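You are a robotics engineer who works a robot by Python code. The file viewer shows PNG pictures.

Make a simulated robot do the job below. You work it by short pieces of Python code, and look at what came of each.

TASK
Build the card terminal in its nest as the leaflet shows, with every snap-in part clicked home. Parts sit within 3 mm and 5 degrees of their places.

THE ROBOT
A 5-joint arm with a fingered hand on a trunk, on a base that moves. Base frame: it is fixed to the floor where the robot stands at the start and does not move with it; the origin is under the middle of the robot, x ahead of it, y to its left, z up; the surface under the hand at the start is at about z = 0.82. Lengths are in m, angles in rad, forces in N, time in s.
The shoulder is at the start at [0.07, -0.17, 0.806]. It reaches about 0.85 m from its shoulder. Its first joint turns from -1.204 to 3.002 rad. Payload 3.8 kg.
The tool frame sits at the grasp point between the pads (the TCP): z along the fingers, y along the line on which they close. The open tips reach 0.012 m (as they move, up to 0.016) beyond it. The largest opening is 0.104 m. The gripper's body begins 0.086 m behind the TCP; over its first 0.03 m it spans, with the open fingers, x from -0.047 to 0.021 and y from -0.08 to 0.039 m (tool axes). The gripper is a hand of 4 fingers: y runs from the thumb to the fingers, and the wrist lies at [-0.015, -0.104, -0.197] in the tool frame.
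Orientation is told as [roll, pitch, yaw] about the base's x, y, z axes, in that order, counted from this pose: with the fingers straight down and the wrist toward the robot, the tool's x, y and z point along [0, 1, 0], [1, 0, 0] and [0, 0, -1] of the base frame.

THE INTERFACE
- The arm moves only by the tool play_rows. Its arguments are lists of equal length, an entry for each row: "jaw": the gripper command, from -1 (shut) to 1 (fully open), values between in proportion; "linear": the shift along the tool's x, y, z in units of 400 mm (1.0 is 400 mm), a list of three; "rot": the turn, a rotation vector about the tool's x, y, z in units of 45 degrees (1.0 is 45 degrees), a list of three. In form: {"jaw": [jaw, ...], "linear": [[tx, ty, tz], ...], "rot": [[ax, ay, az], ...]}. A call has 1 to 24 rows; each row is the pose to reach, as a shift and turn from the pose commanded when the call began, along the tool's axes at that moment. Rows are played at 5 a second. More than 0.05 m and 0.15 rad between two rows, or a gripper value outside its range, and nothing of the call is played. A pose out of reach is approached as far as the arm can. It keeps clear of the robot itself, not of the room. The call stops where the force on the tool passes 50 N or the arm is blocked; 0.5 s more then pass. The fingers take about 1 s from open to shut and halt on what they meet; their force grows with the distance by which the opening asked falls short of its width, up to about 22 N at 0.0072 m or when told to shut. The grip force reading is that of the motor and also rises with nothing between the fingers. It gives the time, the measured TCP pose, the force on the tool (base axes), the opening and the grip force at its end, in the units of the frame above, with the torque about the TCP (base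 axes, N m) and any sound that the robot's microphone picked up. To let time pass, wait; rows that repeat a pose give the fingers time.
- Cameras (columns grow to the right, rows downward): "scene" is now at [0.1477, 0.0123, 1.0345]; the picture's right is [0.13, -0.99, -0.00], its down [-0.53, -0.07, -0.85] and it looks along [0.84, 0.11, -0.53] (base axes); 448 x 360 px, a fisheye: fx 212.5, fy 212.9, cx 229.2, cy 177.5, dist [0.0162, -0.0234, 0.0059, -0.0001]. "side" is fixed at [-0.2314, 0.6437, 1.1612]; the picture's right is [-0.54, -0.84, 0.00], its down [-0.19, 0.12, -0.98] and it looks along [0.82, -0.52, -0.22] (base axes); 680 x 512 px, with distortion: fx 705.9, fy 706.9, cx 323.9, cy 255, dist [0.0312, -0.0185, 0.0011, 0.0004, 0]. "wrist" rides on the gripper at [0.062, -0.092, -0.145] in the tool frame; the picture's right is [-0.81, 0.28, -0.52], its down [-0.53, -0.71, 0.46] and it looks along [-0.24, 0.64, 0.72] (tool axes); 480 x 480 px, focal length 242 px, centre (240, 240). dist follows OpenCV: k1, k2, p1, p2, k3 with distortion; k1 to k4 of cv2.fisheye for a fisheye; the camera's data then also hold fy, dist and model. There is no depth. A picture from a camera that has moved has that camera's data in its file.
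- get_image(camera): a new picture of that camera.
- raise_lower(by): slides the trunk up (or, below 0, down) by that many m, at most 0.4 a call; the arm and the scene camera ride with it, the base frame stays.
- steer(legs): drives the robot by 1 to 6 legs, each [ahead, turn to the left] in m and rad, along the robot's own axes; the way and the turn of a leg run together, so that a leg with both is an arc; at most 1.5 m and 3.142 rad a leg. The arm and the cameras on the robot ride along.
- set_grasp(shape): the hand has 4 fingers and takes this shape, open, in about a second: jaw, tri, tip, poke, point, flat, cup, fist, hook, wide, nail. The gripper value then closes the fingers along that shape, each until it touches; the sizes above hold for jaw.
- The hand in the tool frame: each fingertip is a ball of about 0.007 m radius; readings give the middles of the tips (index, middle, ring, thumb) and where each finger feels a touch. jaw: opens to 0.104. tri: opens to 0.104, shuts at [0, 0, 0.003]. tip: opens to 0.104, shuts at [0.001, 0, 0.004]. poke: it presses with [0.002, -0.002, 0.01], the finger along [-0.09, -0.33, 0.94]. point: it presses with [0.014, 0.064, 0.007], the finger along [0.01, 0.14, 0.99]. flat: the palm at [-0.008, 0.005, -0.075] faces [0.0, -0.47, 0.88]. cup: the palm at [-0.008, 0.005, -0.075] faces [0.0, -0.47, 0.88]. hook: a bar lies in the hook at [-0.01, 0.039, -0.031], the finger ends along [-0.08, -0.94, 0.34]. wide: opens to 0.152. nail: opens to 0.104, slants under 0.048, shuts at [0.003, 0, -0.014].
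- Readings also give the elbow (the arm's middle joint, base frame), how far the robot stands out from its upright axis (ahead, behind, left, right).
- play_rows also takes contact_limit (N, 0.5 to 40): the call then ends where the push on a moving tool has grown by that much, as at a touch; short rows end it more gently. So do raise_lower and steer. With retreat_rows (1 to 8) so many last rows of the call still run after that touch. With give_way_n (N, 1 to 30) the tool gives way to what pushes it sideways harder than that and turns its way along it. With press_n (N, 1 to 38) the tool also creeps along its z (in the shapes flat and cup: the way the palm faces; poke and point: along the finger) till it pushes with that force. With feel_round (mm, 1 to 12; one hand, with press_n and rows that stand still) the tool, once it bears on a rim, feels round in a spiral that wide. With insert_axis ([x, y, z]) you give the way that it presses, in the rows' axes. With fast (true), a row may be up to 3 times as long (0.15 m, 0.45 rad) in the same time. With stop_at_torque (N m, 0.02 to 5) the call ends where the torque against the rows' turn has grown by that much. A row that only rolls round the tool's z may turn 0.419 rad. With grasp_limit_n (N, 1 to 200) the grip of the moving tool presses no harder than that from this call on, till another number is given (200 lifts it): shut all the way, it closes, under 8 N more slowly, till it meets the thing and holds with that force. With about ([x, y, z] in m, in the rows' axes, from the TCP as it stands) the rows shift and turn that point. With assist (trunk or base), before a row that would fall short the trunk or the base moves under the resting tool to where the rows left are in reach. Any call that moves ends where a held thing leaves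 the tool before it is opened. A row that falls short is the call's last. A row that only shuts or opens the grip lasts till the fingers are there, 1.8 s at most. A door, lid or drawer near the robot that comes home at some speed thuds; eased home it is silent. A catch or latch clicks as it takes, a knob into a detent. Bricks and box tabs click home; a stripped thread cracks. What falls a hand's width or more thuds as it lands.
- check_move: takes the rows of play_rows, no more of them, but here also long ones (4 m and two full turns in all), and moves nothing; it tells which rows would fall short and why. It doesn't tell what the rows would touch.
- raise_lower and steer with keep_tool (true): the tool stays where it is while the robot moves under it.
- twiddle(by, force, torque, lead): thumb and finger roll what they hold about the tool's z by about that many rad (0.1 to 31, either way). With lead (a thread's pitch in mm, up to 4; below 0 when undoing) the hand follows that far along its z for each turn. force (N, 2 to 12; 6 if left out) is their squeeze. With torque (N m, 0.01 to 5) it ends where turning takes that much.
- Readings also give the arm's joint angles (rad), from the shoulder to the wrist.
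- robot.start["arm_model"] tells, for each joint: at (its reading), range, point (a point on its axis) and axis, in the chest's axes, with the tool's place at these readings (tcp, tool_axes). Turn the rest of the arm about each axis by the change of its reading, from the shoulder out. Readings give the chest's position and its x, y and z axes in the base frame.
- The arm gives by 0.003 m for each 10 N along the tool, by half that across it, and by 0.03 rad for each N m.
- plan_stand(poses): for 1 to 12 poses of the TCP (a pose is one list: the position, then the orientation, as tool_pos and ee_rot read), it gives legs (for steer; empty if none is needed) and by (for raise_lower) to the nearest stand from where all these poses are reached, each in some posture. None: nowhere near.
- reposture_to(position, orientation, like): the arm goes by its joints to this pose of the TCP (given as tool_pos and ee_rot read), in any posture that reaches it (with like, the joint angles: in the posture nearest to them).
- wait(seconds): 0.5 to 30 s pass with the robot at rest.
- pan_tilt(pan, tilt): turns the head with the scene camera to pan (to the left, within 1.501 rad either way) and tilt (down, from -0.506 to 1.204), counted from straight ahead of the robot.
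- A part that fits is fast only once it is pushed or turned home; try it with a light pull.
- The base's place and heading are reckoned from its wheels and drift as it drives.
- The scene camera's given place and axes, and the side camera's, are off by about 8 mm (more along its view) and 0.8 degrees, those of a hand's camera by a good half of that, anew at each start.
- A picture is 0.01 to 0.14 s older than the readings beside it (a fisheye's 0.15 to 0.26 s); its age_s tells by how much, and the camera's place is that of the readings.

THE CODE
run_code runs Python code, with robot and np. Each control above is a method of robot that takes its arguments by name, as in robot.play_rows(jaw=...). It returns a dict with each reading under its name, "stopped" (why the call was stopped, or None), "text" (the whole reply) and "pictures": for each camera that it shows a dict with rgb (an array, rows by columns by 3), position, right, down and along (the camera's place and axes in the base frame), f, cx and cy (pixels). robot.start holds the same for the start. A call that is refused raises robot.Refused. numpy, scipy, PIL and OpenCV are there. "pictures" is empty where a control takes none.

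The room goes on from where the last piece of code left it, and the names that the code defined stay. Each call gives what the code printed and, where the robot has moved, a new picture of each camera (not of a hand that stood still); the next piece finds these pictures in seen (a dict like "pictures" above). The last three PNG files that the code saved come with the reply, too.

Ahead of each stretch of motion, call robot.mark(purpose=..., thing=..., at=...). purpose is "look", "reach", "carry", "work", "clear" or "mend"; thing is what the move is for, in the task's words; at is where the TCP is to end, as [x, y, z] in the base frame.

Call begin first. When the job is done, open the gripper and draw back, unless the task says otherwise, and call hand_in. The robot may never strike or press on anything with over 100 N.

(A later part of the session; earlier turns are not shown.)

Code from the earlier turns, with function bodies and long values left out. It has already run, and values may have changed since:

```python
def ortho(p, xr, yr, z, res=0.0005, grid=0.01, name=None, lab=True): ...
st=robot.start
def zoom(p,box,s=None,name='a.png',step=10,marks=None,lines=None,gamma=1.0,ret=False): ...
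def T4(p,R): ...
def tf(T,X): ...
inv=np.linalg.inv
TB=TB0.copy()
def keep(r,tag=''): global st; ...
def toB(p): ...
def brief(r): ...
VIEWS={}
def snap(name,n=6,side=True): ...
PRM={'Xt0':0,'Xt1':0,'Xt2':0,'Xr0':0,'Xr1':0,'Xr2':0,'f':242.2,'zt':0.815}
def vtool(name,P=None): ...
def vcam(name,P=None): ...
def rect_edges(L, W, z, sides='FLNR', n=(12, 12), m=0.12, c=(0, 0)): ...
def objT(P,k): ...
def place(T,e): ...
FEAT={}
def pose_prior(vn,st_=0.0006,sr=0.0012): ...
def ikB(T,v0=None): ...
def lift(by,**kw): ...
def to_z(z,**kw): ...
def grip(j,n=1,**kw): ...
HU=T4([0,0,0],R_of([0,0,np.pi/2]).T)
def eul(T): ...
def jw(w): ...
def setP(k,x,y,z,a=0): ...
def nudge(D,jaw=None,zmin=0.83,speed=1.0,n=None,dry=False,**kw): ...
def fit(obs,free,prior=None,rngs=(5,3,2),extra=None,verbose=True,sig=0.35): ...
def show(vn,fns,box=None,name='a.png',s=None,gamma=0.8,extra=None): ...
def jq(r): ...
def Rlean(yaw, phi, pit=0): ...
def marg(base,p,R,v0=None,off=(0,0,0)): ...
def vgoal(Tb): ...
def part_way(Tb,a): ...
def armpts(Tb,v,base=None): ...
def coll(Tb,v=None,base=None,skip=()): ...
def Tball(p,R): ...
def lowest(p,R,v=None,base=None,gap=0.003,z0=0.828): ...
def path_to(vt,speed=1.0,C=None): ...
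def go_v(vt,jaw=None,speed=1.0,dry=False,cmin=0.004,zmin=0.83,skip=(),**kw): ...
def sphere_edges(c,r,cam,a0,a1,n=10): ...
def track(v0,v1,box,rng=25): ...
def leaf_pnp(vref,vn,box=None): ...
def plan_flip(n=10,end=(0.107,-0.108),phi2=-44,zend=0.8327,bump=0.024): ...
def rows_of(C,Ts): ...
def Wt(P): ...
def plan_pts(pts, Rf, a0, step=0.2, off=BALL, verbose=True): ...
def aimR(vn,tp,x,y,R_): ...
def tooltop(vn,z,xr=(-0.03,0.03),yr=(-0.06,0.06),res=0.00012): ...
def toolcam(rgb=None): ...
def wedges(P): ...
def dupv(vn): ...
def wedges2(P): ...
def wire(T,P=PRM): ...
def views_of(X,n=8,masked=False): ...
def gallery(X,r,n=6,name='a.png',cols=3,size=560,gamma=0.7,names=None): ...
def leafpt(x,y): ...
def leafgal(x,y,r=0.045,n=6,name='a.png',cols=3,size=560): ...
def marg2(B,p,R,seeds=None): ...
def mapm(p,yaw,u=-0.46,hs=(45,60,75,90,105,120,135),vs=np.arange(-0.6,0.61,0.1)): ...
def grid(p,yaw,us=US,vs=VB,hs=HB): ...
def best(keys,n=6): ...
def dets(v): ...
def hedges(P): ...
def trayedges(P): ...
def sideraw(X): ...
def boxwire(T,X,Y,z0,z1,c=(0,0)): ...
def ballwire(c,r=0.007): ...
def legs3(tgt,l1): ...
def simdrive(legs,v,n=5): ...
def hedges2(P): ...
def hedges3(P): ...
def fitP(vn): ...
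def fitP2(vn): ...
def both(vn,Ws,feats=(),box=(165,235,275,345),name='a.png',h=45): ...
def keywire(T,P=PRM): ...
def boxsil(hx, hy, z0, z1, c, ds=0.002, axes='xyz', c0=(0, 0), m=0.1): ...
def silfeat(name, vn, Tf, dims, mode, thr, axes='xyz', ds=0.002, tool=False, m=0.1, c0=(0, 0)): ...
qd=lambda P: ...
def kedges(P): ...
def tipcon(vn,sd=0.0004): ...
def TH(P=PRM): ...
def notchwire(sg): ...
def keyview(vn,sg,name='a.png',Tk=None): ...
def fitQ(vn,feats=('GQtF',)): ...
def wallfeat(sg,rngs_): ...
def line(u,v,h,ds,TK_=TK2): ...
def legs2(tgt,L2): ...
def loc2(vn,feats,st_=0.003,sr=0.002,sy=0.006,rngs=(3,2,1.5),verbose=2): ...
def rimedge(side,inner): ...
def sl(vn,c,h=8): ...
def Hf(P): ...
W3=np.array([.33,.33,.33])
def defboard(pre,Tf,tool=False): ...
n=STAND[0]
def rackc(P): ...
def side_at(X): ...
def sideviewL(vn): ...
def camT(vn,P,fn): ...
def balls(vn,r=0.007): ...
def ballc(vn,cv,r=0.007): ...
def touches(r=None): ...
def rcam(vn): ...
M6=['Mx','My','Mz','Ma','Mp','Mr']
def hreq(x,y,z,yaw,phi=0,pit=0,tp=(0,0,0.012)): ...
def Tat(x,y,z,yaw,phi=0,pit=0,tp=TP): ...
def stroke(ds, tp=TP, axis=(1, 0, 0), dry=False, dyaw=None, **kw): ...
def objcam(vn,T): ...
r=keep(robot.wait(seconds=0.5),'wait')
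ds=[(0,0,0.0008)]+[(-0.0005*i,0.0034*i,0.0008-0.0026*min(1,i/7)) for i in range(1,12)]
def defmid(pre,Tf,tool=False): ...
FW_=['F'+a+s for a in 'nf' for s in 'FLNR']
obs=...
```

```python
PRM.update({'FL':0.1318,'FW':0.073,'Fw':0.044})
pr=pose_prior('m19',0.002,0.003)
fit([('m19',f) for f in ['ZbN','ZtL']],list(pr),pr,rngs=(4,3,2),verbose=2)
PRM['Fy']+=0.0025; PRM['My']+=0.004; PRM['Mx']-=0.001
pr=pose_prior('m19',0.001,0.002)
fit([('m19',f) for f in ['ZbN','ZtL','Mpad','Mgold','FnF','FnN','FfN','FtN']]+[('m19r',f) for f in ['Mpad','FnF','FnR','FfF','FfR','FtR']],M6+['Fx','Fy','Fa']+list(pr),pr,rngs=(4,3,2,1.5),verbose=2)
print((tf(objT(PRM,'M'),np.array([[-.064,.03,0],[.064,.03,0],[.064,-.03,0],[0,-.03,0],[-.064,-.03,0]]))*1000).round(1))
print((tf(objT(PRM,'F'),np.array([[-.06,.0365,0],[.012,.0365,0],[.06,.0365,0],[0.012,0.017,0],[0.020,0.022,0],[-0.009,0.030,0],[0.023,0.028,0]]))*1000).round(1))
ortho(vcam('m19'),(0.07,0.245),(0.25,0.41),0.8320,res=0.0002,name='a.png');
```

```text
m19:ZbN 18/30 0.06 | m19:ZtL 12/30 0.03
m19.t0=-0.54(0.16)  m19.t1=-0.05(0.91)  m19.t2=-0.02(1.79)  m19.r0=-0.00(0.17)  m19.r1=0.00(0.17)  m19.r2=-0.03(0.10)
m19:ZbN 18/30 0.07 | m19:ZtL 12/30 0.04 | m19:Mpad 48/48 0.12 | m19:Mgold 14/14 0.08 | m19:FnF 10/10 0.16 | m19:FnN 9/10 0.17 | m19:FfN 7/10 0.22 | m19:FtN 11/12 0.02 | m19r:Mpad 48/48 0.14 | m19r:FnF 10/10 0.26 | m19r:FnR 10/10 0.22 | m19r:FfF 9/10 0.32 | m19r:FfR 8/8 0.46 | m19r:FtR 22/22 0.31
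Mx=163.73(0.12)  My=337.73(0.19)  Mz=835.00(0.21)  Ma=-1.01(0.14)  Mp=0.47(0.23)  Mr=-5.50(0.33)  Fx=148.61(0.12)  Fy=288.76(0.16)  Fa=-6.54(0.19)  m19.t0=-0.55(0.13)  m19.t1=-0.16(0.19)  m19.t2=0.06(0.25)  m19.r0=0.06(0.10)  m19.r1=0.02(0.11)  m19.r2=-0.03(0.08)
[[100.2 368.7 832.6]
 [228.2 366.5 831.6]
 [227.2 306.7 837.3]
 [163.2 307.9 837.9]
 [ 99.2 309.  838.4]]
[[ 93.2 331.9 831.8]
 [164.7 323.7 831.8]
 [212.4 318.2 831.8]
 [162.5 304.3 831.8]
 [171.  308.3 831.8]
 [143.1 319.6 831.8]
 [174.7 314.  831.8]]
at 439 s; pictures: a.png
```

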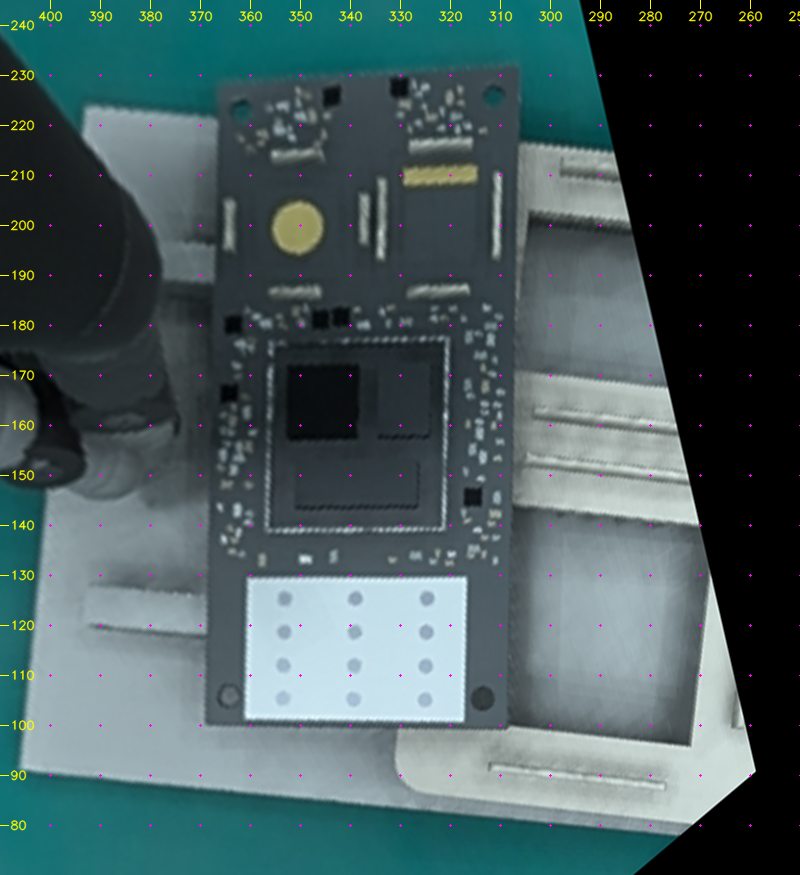

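```python
TN=np.array([0,-0.046,0.0113])   # thumb nail tip at 66 mm opening
lift(0.022)
v=ikB(inv(TB)@Tat(0.1685,0.293,0.85,94,0,-7,tp=TN))
go_v(v,dry=True,speed=0.7);
```

```text
t 441.7 stop None | tcp [157.8 385.6 866.4] rpy [ 0.29  7.91 90.48] | F [0.8, 0.2, 0.3] M [-0.02, 0.0, 0.01] | w 0.0 gf 9.6 | base [-487.   274.4] 46.3 chest 1.1171
rows 3 z min 0.8733 max 0.8783 end 0.8783 (0.0241, 'rack', 0) every row is in reach
at 444 s; pictures: scene, wrist, side
```

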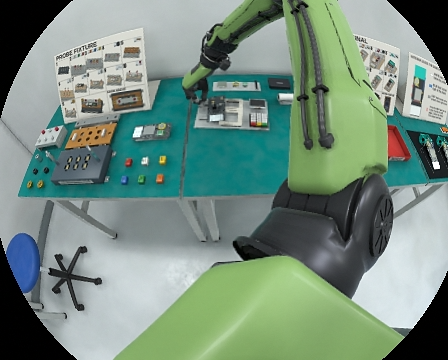

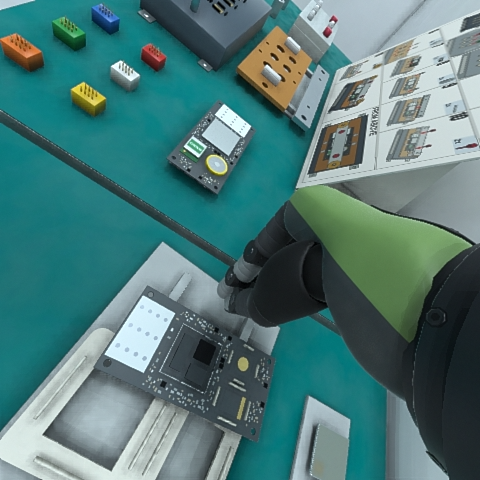

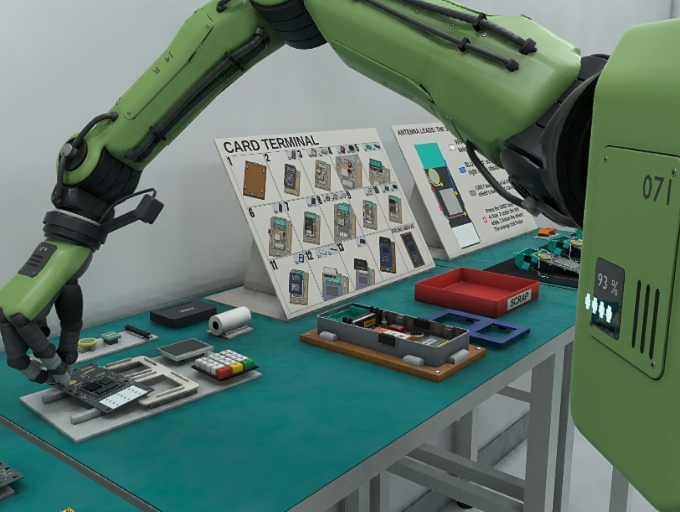

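```python
go_v(v,jaw=jw(0.066),speed=0.5)
to_z(0.858)
snap('m20',n=3); sideviewL('m20')
pr=pose_prior('m20',0.002,0.003)
fit([('m20',f) for f in ['ZbN','ZtL','Mpad','FnN','FnR','FtR']],list(pr),pr,rngs=(4,3,2),verbose=2)
print('nail',tf(vtool('m20'),TN)*1000,eul(vtool('m20')),st['fingertips'])
```

```text
rows 5 z min 0.8711 max 0.8783 end 0.8783 (0.0205, 'rack', 0) every row is in reach
t 448.7 stop None | tcp [163.4 335.8 877.2] rpy [-0.23 -6.88 93.74] | F [-0.6, 0.9, 0.8] M [0.02, -0.01, 0.02] | w 0.0654 gf 0.1 | base [-487.1  274.6] 46.3 chest 1.1225
   >> joints allow a turn about the tool's z of: [0.0, 0.0]
t 449.6 stop None | tcp [163.9 337.5 859.1] rpy [ 0.06 -6.88 93.92] | F [0.0, -0.6, 1.0] M [0.02, -0.02, -0.01] | w 0.0658 gf 0.1 | base [-487.1  274.5] 46.3 chest 1.1016
m20:ZbN 21/30 0.19 | m20:ZtL 22/30 0.16 | m20:Mpad 48/48 0.28 | m20:FnN 10/10 0.10 | m20:FnR 10/10 0.30 | m20:FtR 22/22 0.16
m20.t0=0.58(0.10)  m20.t1=-0.07(0.07)  m20.t2=-1.00(0.29)  m20.r0=0.16(0.13)  m20.r1=-0.17(0.14)  m20.r2=-0.11(0.07)
nail [167.4456 293.2906 841.2584] [164.47 337.46 858.1 ] mm [ 172.98    0.13 -176.19] deg [[0.0088, 0.0408, 0.004], [-0.008, 0.0399, 0.004], [-0.0248, -0.0071, -0.0552], [-0.0001, -0.0402, 0.0018]]
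at 450 s; pictures: scene, wrist, side
```

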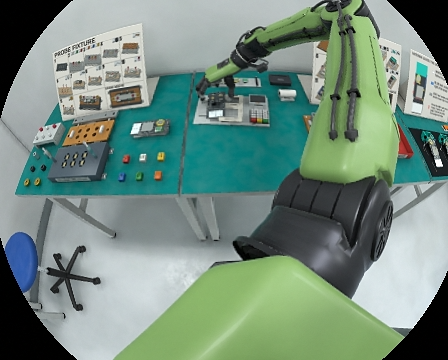

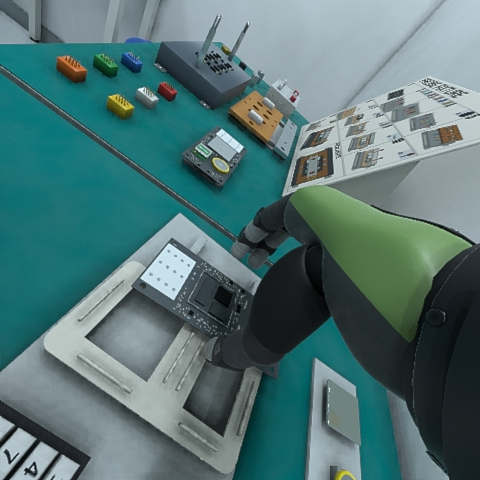

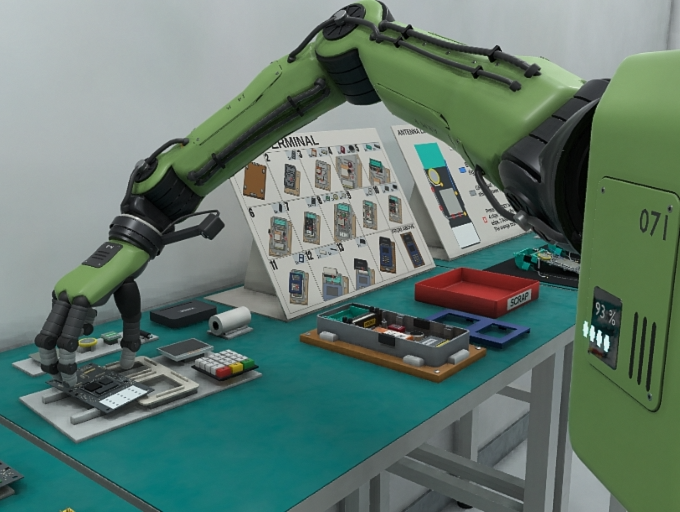

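```python
z0=st['tool_pos'][2]
r=lift(-0.011,contact_limit=2.5); print('went down',(z0-st['tool_pos'][2])*1000)
assert r['stopped'] and touches()[3] is not None and z0-st['tool_pos'][2]>0.0058
n=9; ds=[(0.0008*min(1,i/3)-0.003*max(0,i-5)/4,0.0295*i/n,0.0) for i in range(1,n+1)]
stroke(ds,tp=TN,dyaw=[-5*i/n for i in range(1,n+1)],contact_limit=7)
snap('m21',n=3); sideviewL('m21')
zoom(VIEWS['m21r'],(80,200,310,350),7.5,'a.png',10,gamma=0.8);
```

```text
t 450.9 stop the force on the tool changed by as much as was asked; the commanded pose is now the measured one | tcp [163.1 337.5 851. ] rpy [-0.11 -6.76 93.8 ] | F [-0.1, 0.6, 0.1] M [-0.02, 0.02, -0.01] | w 0.0657 gf 0.0 | base [-487.2  274.5] 46.3 chest 1.095
   >> stopped: the force on the tool changed by as much as was asked; the commanded pose is now the measured one
went down 8.099999999999996
Traceback (most recent call last):
  File "code301", line 3, in <module>
    assert r['stopped'] and touches()[3] is not None and z0-st['tool_pos'][2]>0.0058
           ^^^^^^^^^^^^^^^^^^^^^^^^^^^^^^^^^^^^^^^^^^^^^^^^^^^^^^^^^^^^^^^^^^^^^^^^^
AssertionError
at 451 s; pictures: scene, wrist, side
```

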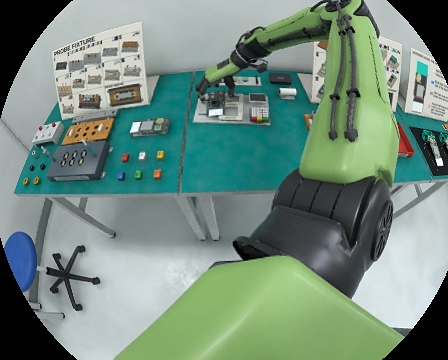

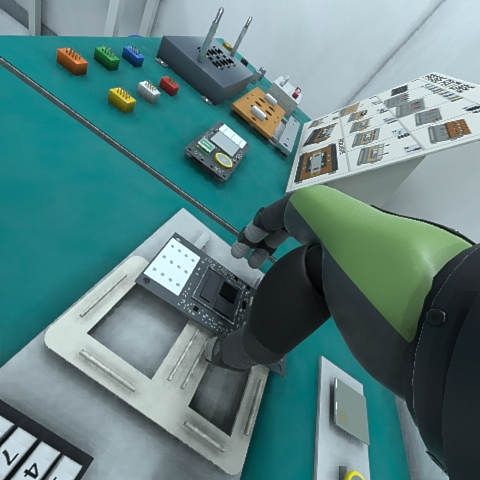

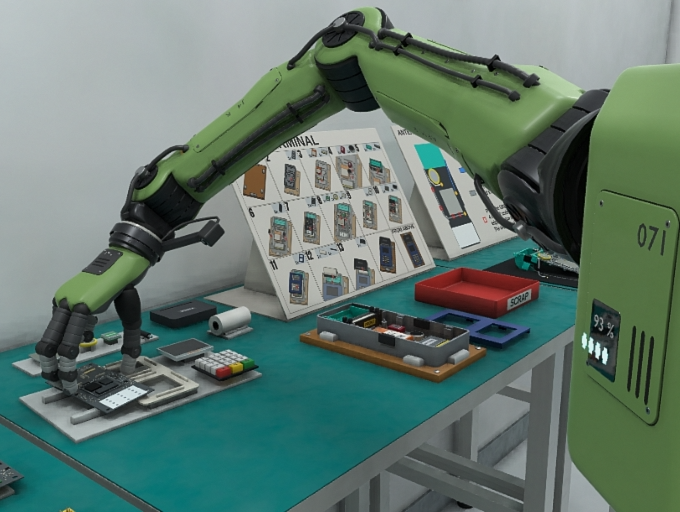

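```python
n=9; ds=[(0.001*min(1,i/3)-0.003*max(0,i-5)/4,0.0295*i/n,0.0003 if i<6 else -0.0002) for i in range(1,n+1)]
stroke(ds,tp=TN,dyaw=[-5*i/n for i in range(1,n+1)],contact_limit=7)
snap('m21',n=3); sideviewL('m21')
zoom(VIEWS['m21r'],(80,200,310,350),7.5,'a.png',10,gamma=0.8);
```

```text
roll deg [ 1.5  3.1  4.6  5.9  7.2  8.2  9.1  9.9 10.7] every row is in reach
t 453.2 stop None | tcp [164.1 369.5 842.5] rpy [ 0.11  3.61 88.7 ] | F [-0.6, 0.0, -0.2] M [-0.03, -0.03, 0.03] | w 0.066 gf 0.1 | base [-487.4  274.5] 46.3 chest 1.095
   >> touch: [-, -, -, [0.0011, -0.042, 0.0113]]
   >> joints allow a turn about the tool's z of: [0.0, 0.0]
at 453 s; pictures: scene, wrist, side, a.png
```

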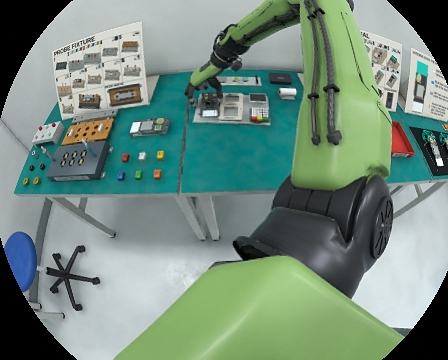

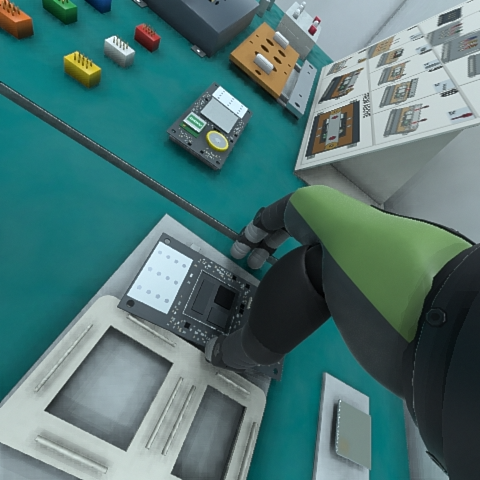

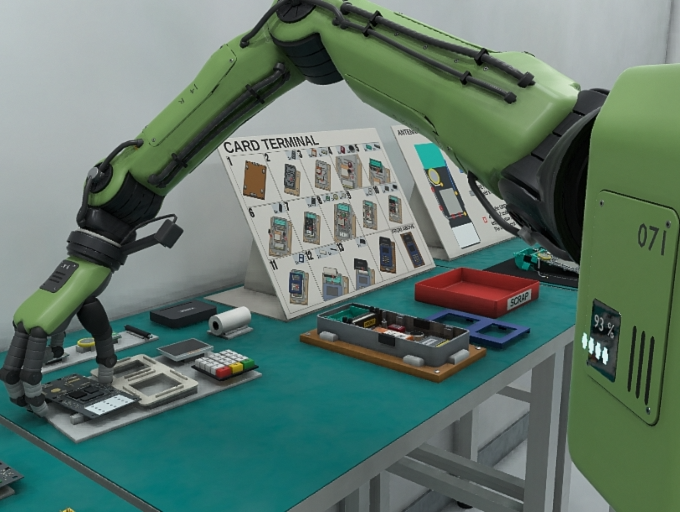

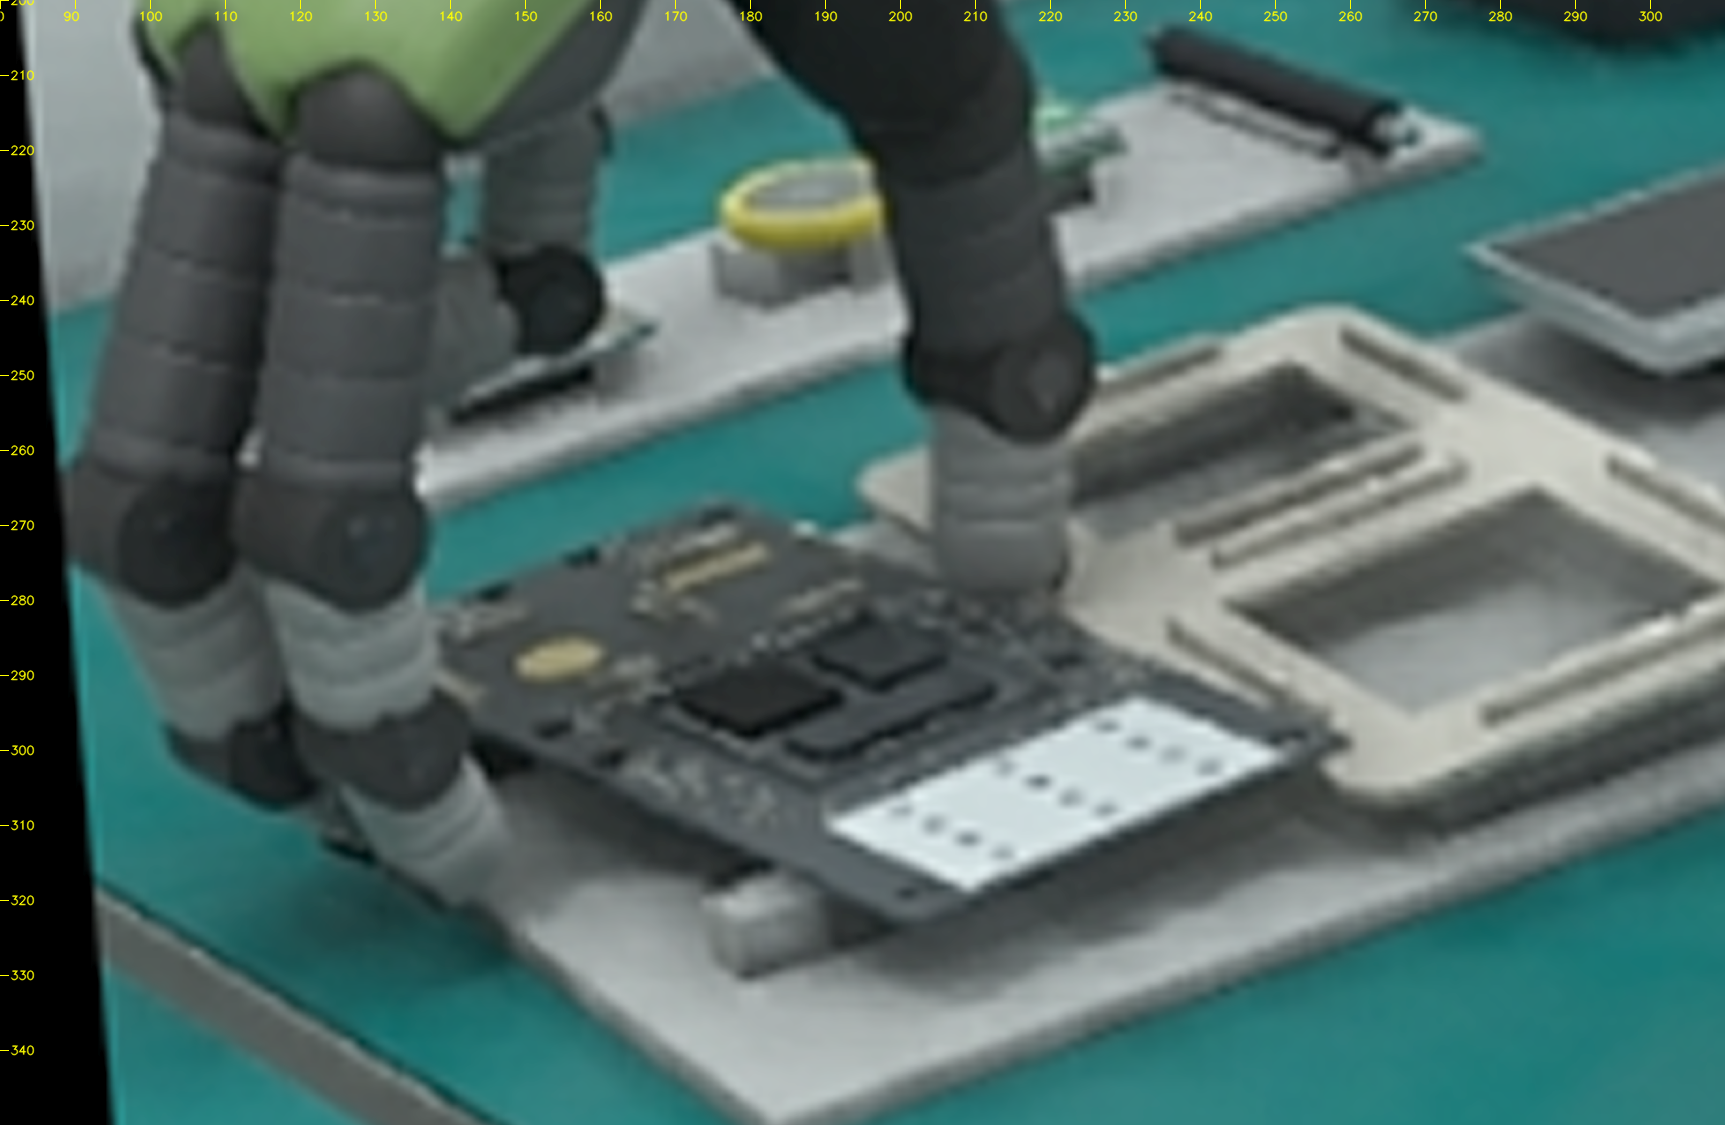

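```python
def refitM(vn,feats=('ZbN',),dy=0,**kw):
    pr=pose_prior(vn,0.001,0.002)
    fit([(vn,f) for f in list(feats)+['Mpad']]+[(vn+'r',f) for f in ['Mpad','Mgold']],M6+list(pr),pr,rngs=(6,4,3,2,1.5),verbose=2)
    print((tf(objT(PRM,'M'),np.array([[-.064,.03,0],[.064,.03,0],[.064,-.03,0],[0,-.03,0],[-.064,-.03,0]]))*1000).round(1))
PRM.update({'My':0.357,'Mx':0.162,'Mz':0.8325,'Mr':-0.03,'Mp':0})
refitM('m21'); print('nail',tf(vtool('m21'),TN)*1000)
show('m21r',['Mpad','Mgold','MtR','MtL'],(100,240,290,340),'a.png',8);
```

```text
m21:ZbN 18/30 0.12 | m21:Mpad 48/48 0.09 | m21r:Mpad 48/48 0.16 | m21r:Mgold 14/14 0.16
Mx=162.01(0.14)  My=357.93(0.23)  Mz=832.41(0.14)  Ma=1.13(0.23)  Mp=1.55(0.14)  Mr=0.37(0.29)  m21.t0=2.41(0.12)  m21.t1=-0.81(0.32)  m21.t2=-0.07(0.49)  m21.r0=-0.01(0.11)  m21.r1=-0.02(0.11)  m21.r2=-0.01(0.08)
[[ 97.5 386.7 834.3]
 [225.4 389.2 830.9]
 [226.6 329.2 830.5]
 [162.6 327.9 832.2]
 [ 98.6 326.7 834. ]]
nail [165.3771 322.0502 834.0551]
at 453 s; pictures: a.png
```

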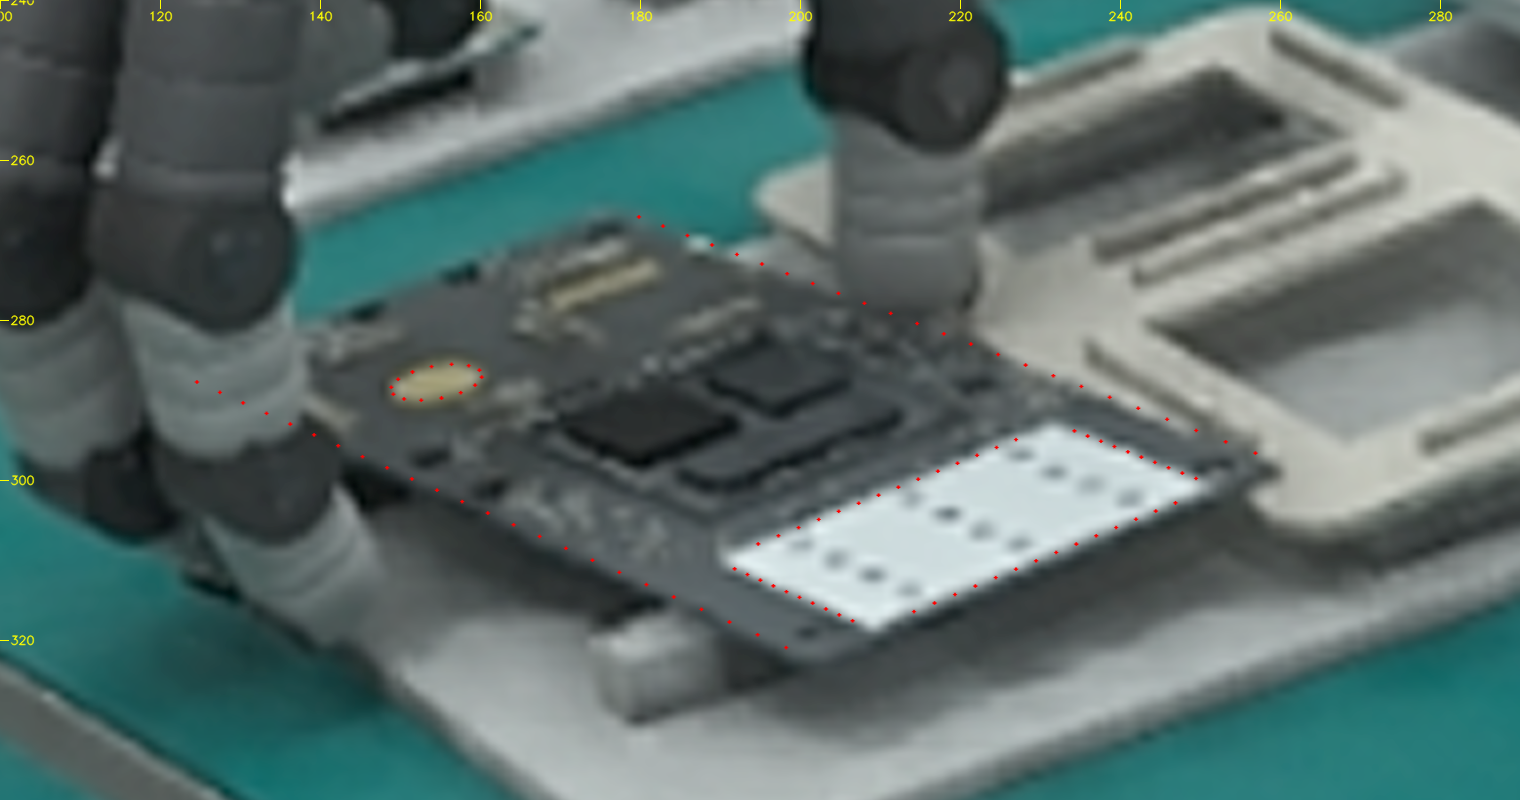

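```python
ds=[(0,0.0025,-0.0007),(0,0.0038,-0.0022),(-0.0005,0.007,-0.0027),(-0.001,0.010,-0.0029),(-0.0015,0.013,-0.003),(-0.002,0.016,-0.003),(-0.002,0.019,-0.003)]
stroke(ds,tp=TN,axis=(0,1,0),contact_limit=7)
snap('m22',n=3); sideviewL('m22')
PRM.update({'My':0.371,'Mx':0.161,'Mz':0.8317,'Mr':0,'Mp':0})
refitM('m22'); print('nail',tf(vtool('m22'),TN)*1000)
show('m22r',['Mpad','Mgold','MtR','MtL'],(80,240,280,350),'a.png',8);
```

```text
roll deg [-0.8 -1.4 -2.3 -3.1 -3.9 -4.7 -5.7] every row is in reach
t 455.1 stop None | tcp [161.7 388.1 838.6] rpy [-5.56  3.95 88.64] | F [0.1, -1.7, 3.2] M [-0.11, -0.04, 0.02] | w 0.0667 gf 0.1 | base [-487.4  274.5] 46.3 chest 1.095
   >> touch: [-, -, -, [0.0008, -0.041, 0.0077]]
   >> joints allow a turn about the tool's z of: [0.0, 0.0]
m22:ZbN 16/30 0.06 | m22:Mpad 48/48 0.07 | m22r:Mpad 48/48 0.20 | m22r:Mgold 14/14 0.21
Mx=160.66(0.14)  My=369.05(0.25)  Mz=835.92(0.17)  Ma=-0.94(0.24)  Mp=-1.18(0.16)  Mr=13.62(0.29)  m22.t0=-0.19(0.12)  m22.t1=0.46(0.31)  m22.t2=0.59(0.42)  m22.r0=-0.00(0.11)  m22.r1=0.00(0.11)  m22.r2=-0.02(0.09)
[[ 97.  399.3 841.7]
 [225.  397.2 844.3]
 [224.3 338.8 830.2]
 [160.3 339.9 828.9]
 [ 96.4 340.9 827.5]]
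nail [161.4576 341.8861 831.15  ]
at 455 s; pictures: scene, wrist, side, a.png
```

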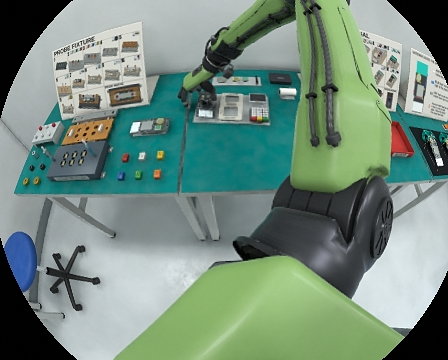

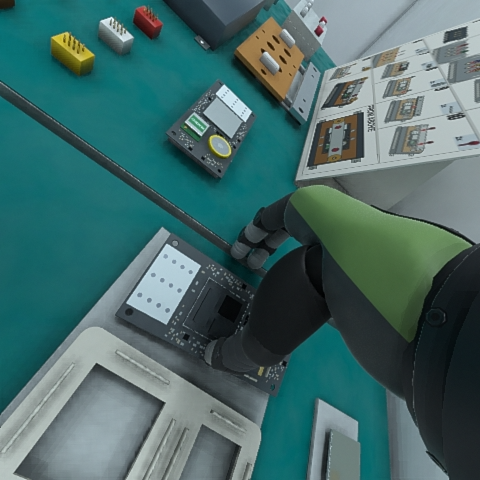

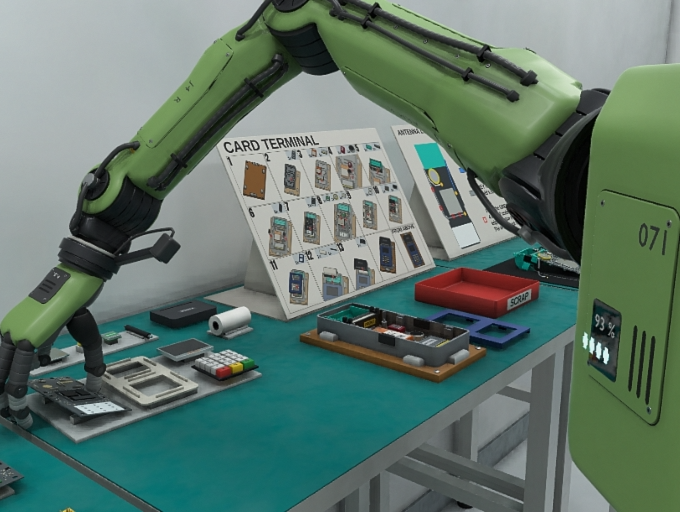

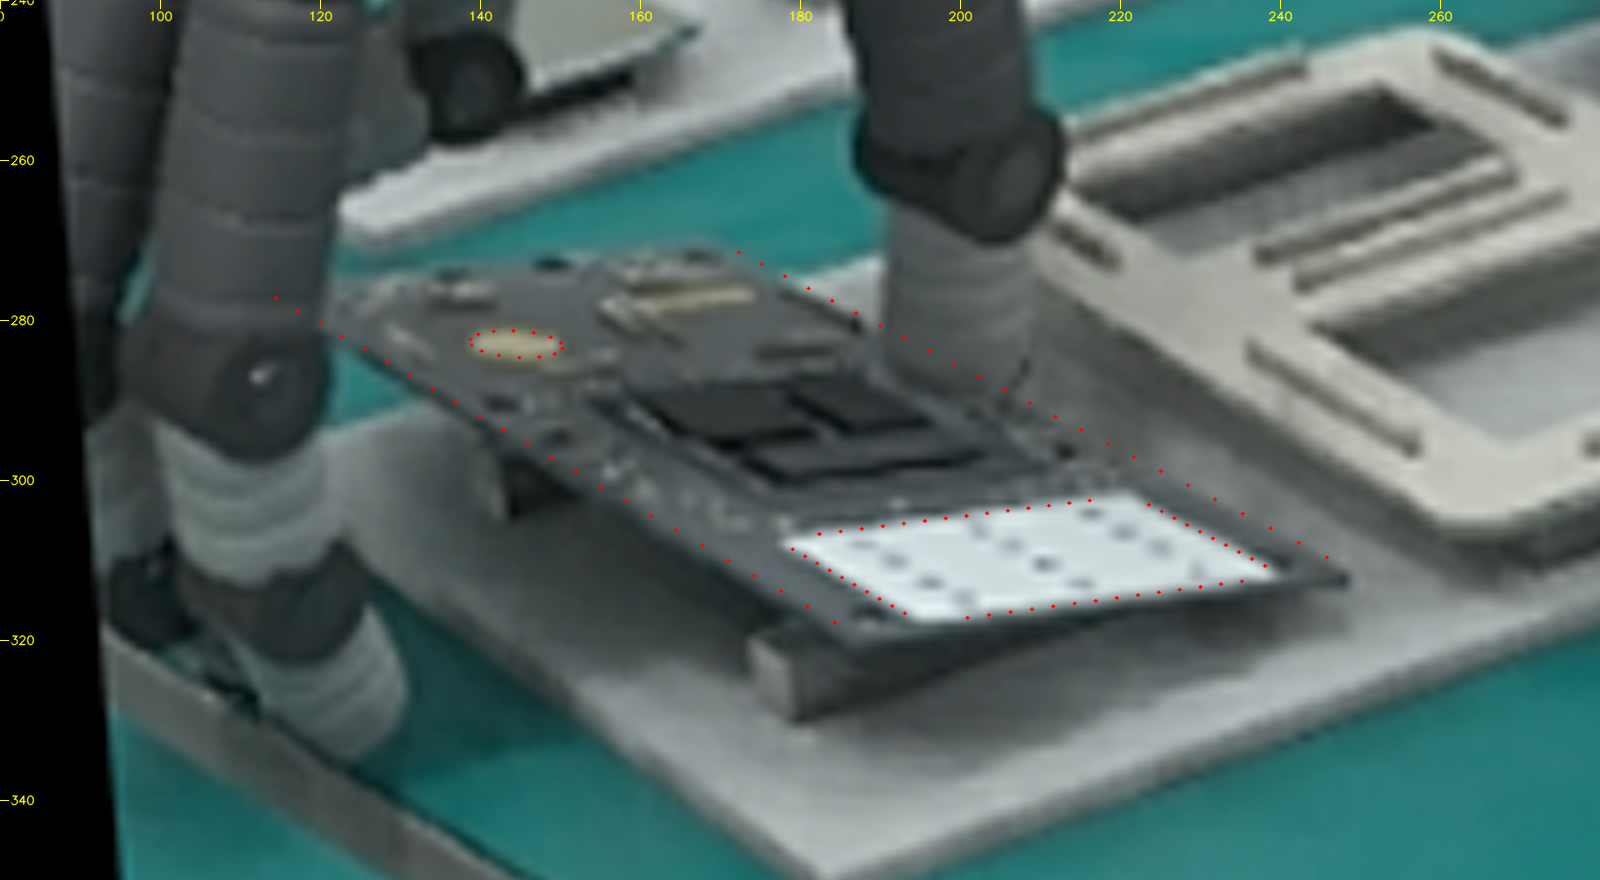

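```python
stroke([(0,0.002,0.0006),(0,0.004,0.0014)],tp=TN,axis=(0,1,0),contact_limit=7)
lift(0.014,contact_limit=8)
snap('m23',n=3); sideviewL('m23')
PRM.update({'My':0.372,'Mx':0.161,'Mz':0.8317,'Mr':0,'Mp':0})
refitM('m23',('ZbN','MtL')); print('nail',tf(vtool('m23'),TN)*1000)
show('m23r',['Mpad','Mgold','MtR','MtL'],(80,240,280,350),'a.png',8);
```

```text
roll deg [-0.5 -1. ] every row is in reach
t 456.1 stop None | tcp [162.6 393.6 841.3] rpy [-6.88  4.07 88.64] | F [0.8, -0.9, 5.6] M [-0.27, -0.08, 0.02] | w 0.0652 gf 0.0 | base [-487.3  274.7] 46.28 chest 1.094
   >> touch: [-, -, -, [0.0033, -0.0437, 0.0103]]
   >> joints allow a turn about the tool's z of: [0.0, 0.0]
t 457.7 stop None | tcp [162.  393.  854.6] rpy [-6.7   3.84 88.59] | F [-0.3, -0.6, 0.0] M [-0.01, -0.02, 0.06] | w 0.0652 gf 0.0 | base [-487.4  274.8] 46.27 chest 1.1076
m23:ZbN 15/30 0.10 | m23:MtL 17/24 0.31 | m23:Mpad 48/48 0.14 | m23r:Mpad 48/48 0.12 | m23r:Mgold 14/14 0.37
Mx=159.02(0.15)  My=378.81(0.21)  Mz=831.70(0.15)  Ma=1.57(0.18)  Mp=-0.09(0.14)  Mr=0.38(0.29)  m23.t0=-0.88(0.14)  m23.t1=0.00(0.31)  m23.t2=-0.68(0.48)  m23.r0=-0.02(0.11)  m23.r1=0.01(0.11)  m23.r2=-0.04(0.09)
[[ 94.2 407.  831.8]
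 [222.2 410.6 832. ]
 [223.8 350.6 831.6]
 [159.8 348.8 831.5]
 [ 95.9 347.1 831.4]]
nail [161.2575 346.3021 845.8181]
at 458 s; pictures: scene, wrist, side, a.png
```

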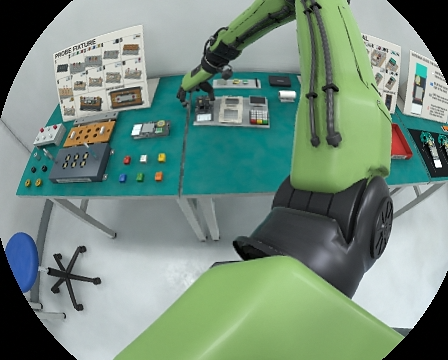

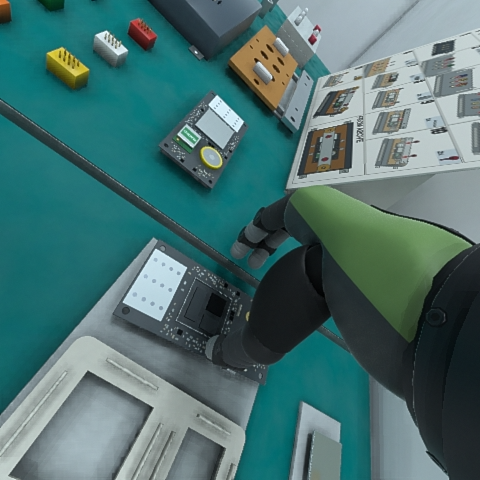

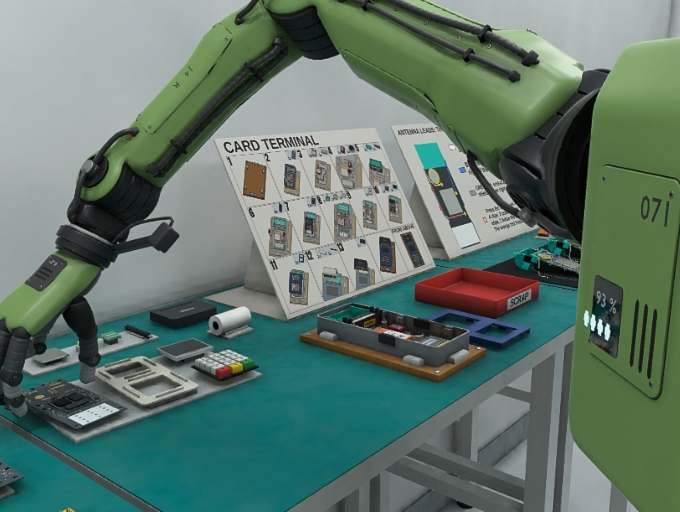

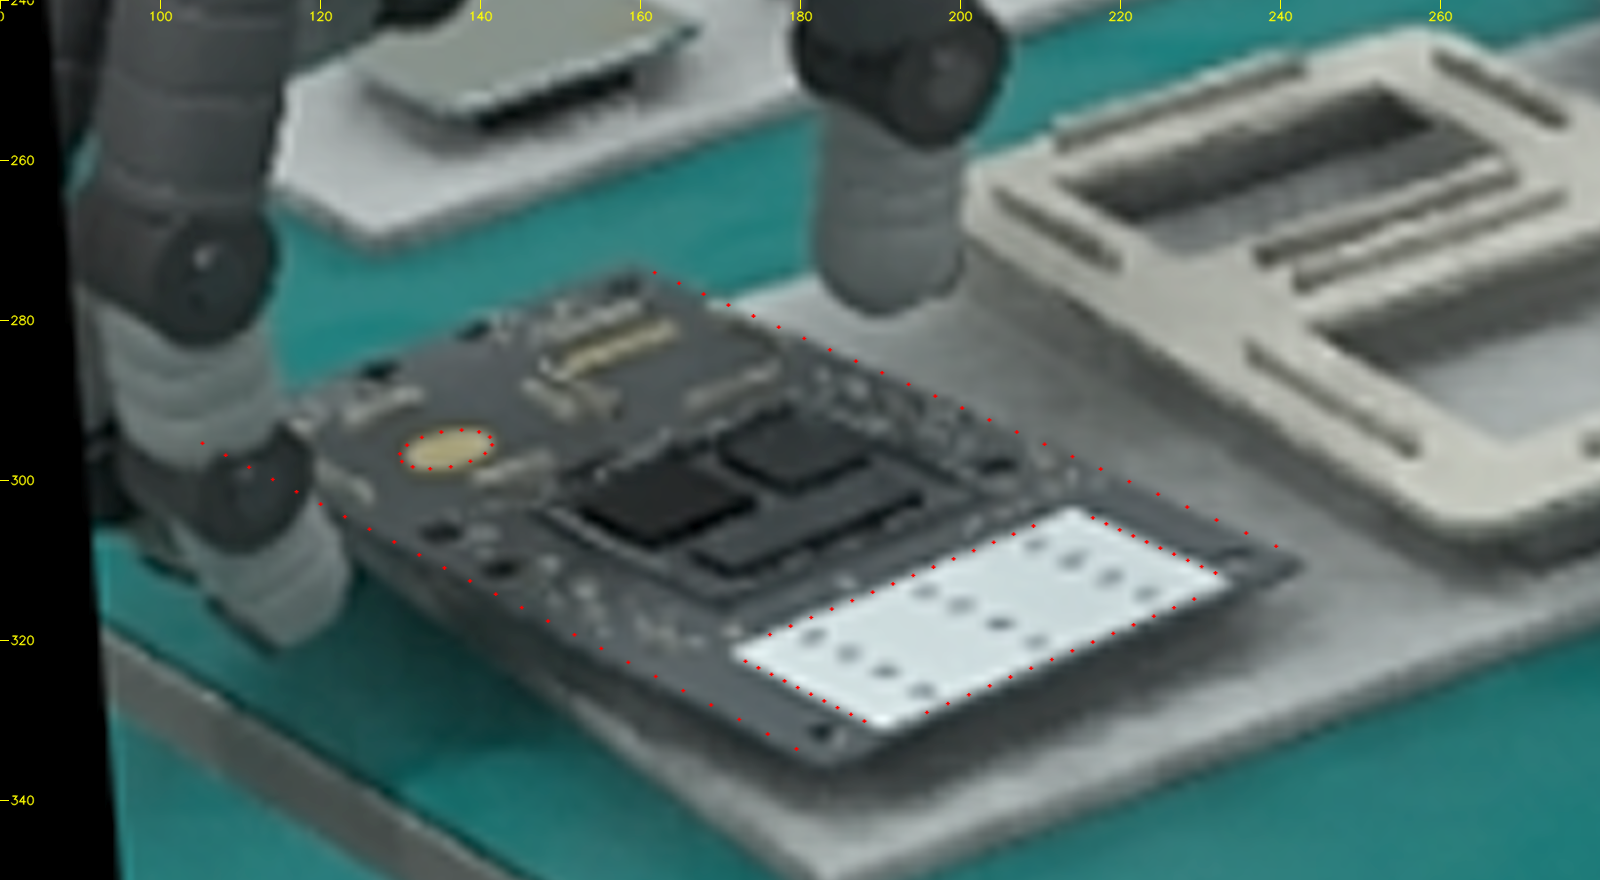

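```python
robot.mark(purpose='reach',thing='main board',at=list(toB([0.156,0.379,0.836])))
PRM.update({'Mr':0,'Mp':0})
def aimT(vn,tp,x,y,yaw,phi=0,pit=0):
    T=vtool(vn); Rt=Rlean(yaw,phi,pit); tp=np.array(tp); return T4(np.array([x,y,tf(T,tp)[2]])-Rt@tp,Rt)@inv(T)
D=aimT('m23',(-0.003,0,0.004),PRM['Mx'],PRM['My'],90+np.degrees(PRM['Ma']),0,-0.6)
dz=nudge(D,dry=True); print(dz)
```

```text
nudge mm [ -5.13 -14.24  31.16] chest off 0.4
0.031161654727470123
at 458 s; pictures: scene, wrist, side
```

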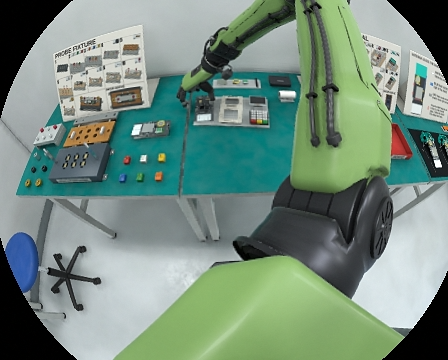

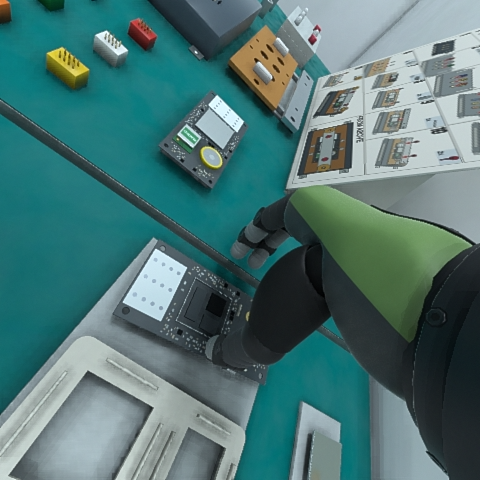

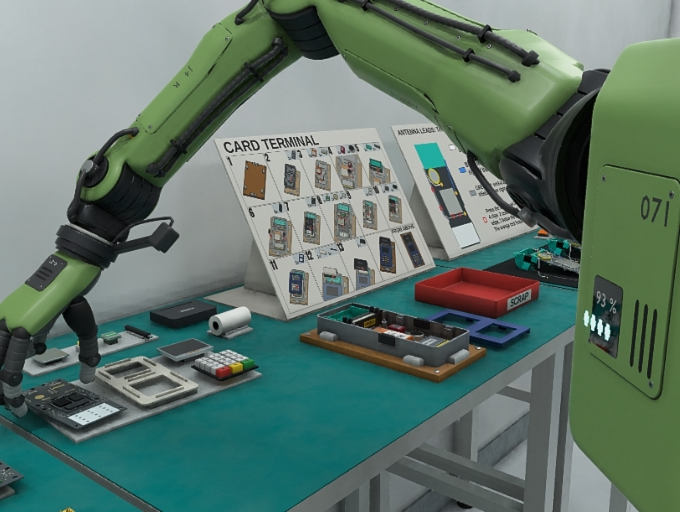

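```python
nudge(D,jaw=jw(0.066),n=3)
to_z(0.848)
snap('m24',n=4); sideviewL('m24')
pr=pose_prior('m24',0.002,0.003)
fit([('m24',f) for f in ['Mpad','MtL','ZbN']],list(pr),pr,rngs=(4,3,2,1.5),verbose=2)
print('board in tool',eul(inv(HU)@inv(vtool('m24'))@objT(PRM,'M')),eul(vtool('m24')))
```

```text
nudge mm [ -5.13 -14.24  31.16] chest off 0.4
t 458.8 stop None | tcp [157.1 376.  885.8] rpy [-0.17 -0.69 91.68] | F [0.2, 0.1, -1.0] M [0.02, 0.01, 0.01] | w 0.0655 gf 0.0 | base [-487.4  274.6] 46.27 chest 1.1118
   >> joints allow a turn about the tool's z of: [0.0, 0.0]
t 459.8 stop None | tcp [157.  377.9 847.5] rpy [-0.29 -0.57 91.57] | F [0.2, 0.4, 0.0] M [0.01, -0.01, 0.01] | w 0.0655 gf 0.0 | base [-487.5  274.6] 46.27 chest 1.0736
m24:Mpad 48/48 0.17 | m24:MtL 16/24 0.21 | m24:ZbN 18/30 0.13
m24.t0=-0.19(0.09)  m24.t1=0.18(0.28)  m24.t2=0.19(0.50)  m24.r0=-0.02(0.16)  m24.r1=-0.02(0.16)  m24.r2=0.04(0.08)
board in tool [  2.11   0.56 -16.01] mm [-0.55  0.31 -0.04] deg [156.84 378.04 847.69] mm [ 179.45    0.31 -178.39] deg
at 460 s; pictures: scene, wrist, side
```

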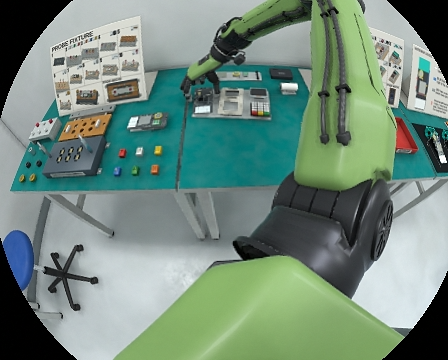

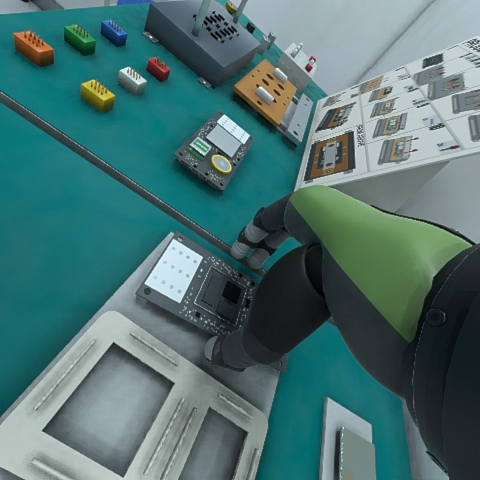

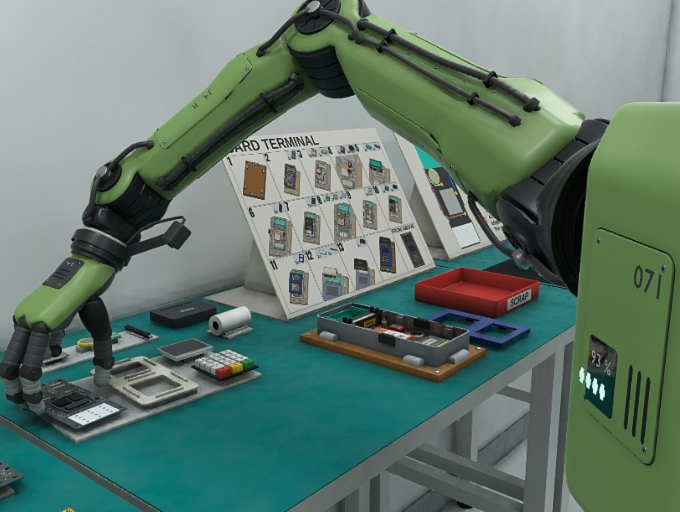

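```python
z0=st['tool_pos'][2]
r=lift(-0.015,contact_limit=2); print('went down',(z0-st['tool_pos'][2])*1000)
assert r['stopped'] and z0-st['tool_pos'][2]>0.0105
r=grip(-1,grasp_limit_n=3)
for i in range(1):
    tt=touches()
    if any(t is not None and t[2]<-0.0005 for t in tt[:2]): print('slipping'); grip(jw(0.066),n=3); break
    r=keep(robot.wait(seconds=0.5),'wait'); brief(r); print(r['fingertips'])
    tt=touches()
    if any(t is not None and t[2]<-0.0005 for t in tt[:2]): print('slipping'); grip(jw(0.066),n=3); break
snap('m25',n=2); sideviewL('m25');
```

```text
t 461.4 stop the force on the tool changed by as much as was asked; the commanded pose is now the measured one | tcp [157.5 377.9 836.2] rpy [-0.11 -0.52 91.8 ] | F [0.2, -0.2, 0.8] M [-0.04, 0.01, 0.04] | w 0.0659 gf 0.1 | base [-487.6  274.5] 46.28 chest 1.059
   >> touch: [-, -, -, [0.0042, -0.0455, 0.0119]]
   >> stopped: the force on the tool changed by as much as was asked; the commanded pose is now the measured one
went down 11.299999999999976
t 462.7 stop None | tcp [157.4 377.6 836.3] rpy [-0.11 -0.63 91.68] | F [0.2, -1.3, 0.8] M [-0.1, 0.02, -0.01] | w 0.057 gf 3.2 | base [-487.7  274.4] 46.28 chest 1.0591
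   >> mean force: [0.31, -0.46, 1.41]
   >> touch: [[0.0088, 0.0282, 0.0038], [-0.0093, 0.0288, 0.0039], -, [0.002, -0.0369, 0.0071]]
   >> joints allow a turn about the tool's z of: [0.0, 0.0]
   tips [[0.0079, 0.0352, 0.004], [-0.0094, 0.0345, 0.0042], [-0.025, -0.0072, -0.0594], [0.001, -0.0384, 0.0027]]
t 463.2 stop None | tcp [157.4 377.7 836.3] rpy [-0.11 -0.63 91.68] | F [0.5, -1.5, 2.5] M [-0.07, 0.01, -0.02] | w 0.057 gf 2.9 | base [-487.7  274.5] 46.28 chest 1.0591
   >> mean force: [0.2, -0.44, 1.9]
   >> touch: [[0.0094, 0.0283, 0.0041], [-0.0084, 0.0284, 0.0041], -, [0.0018, -0.0365, 0.0072]]
[[0.0079, 0.0352, 0.004], [-0.0094, 0.0345, 0.0042], [-0.0253, -0.0056, -0.0608], [0.001, -0.0384, 0.0027]]
at 463 s; pictures: scene, wrist, side
```

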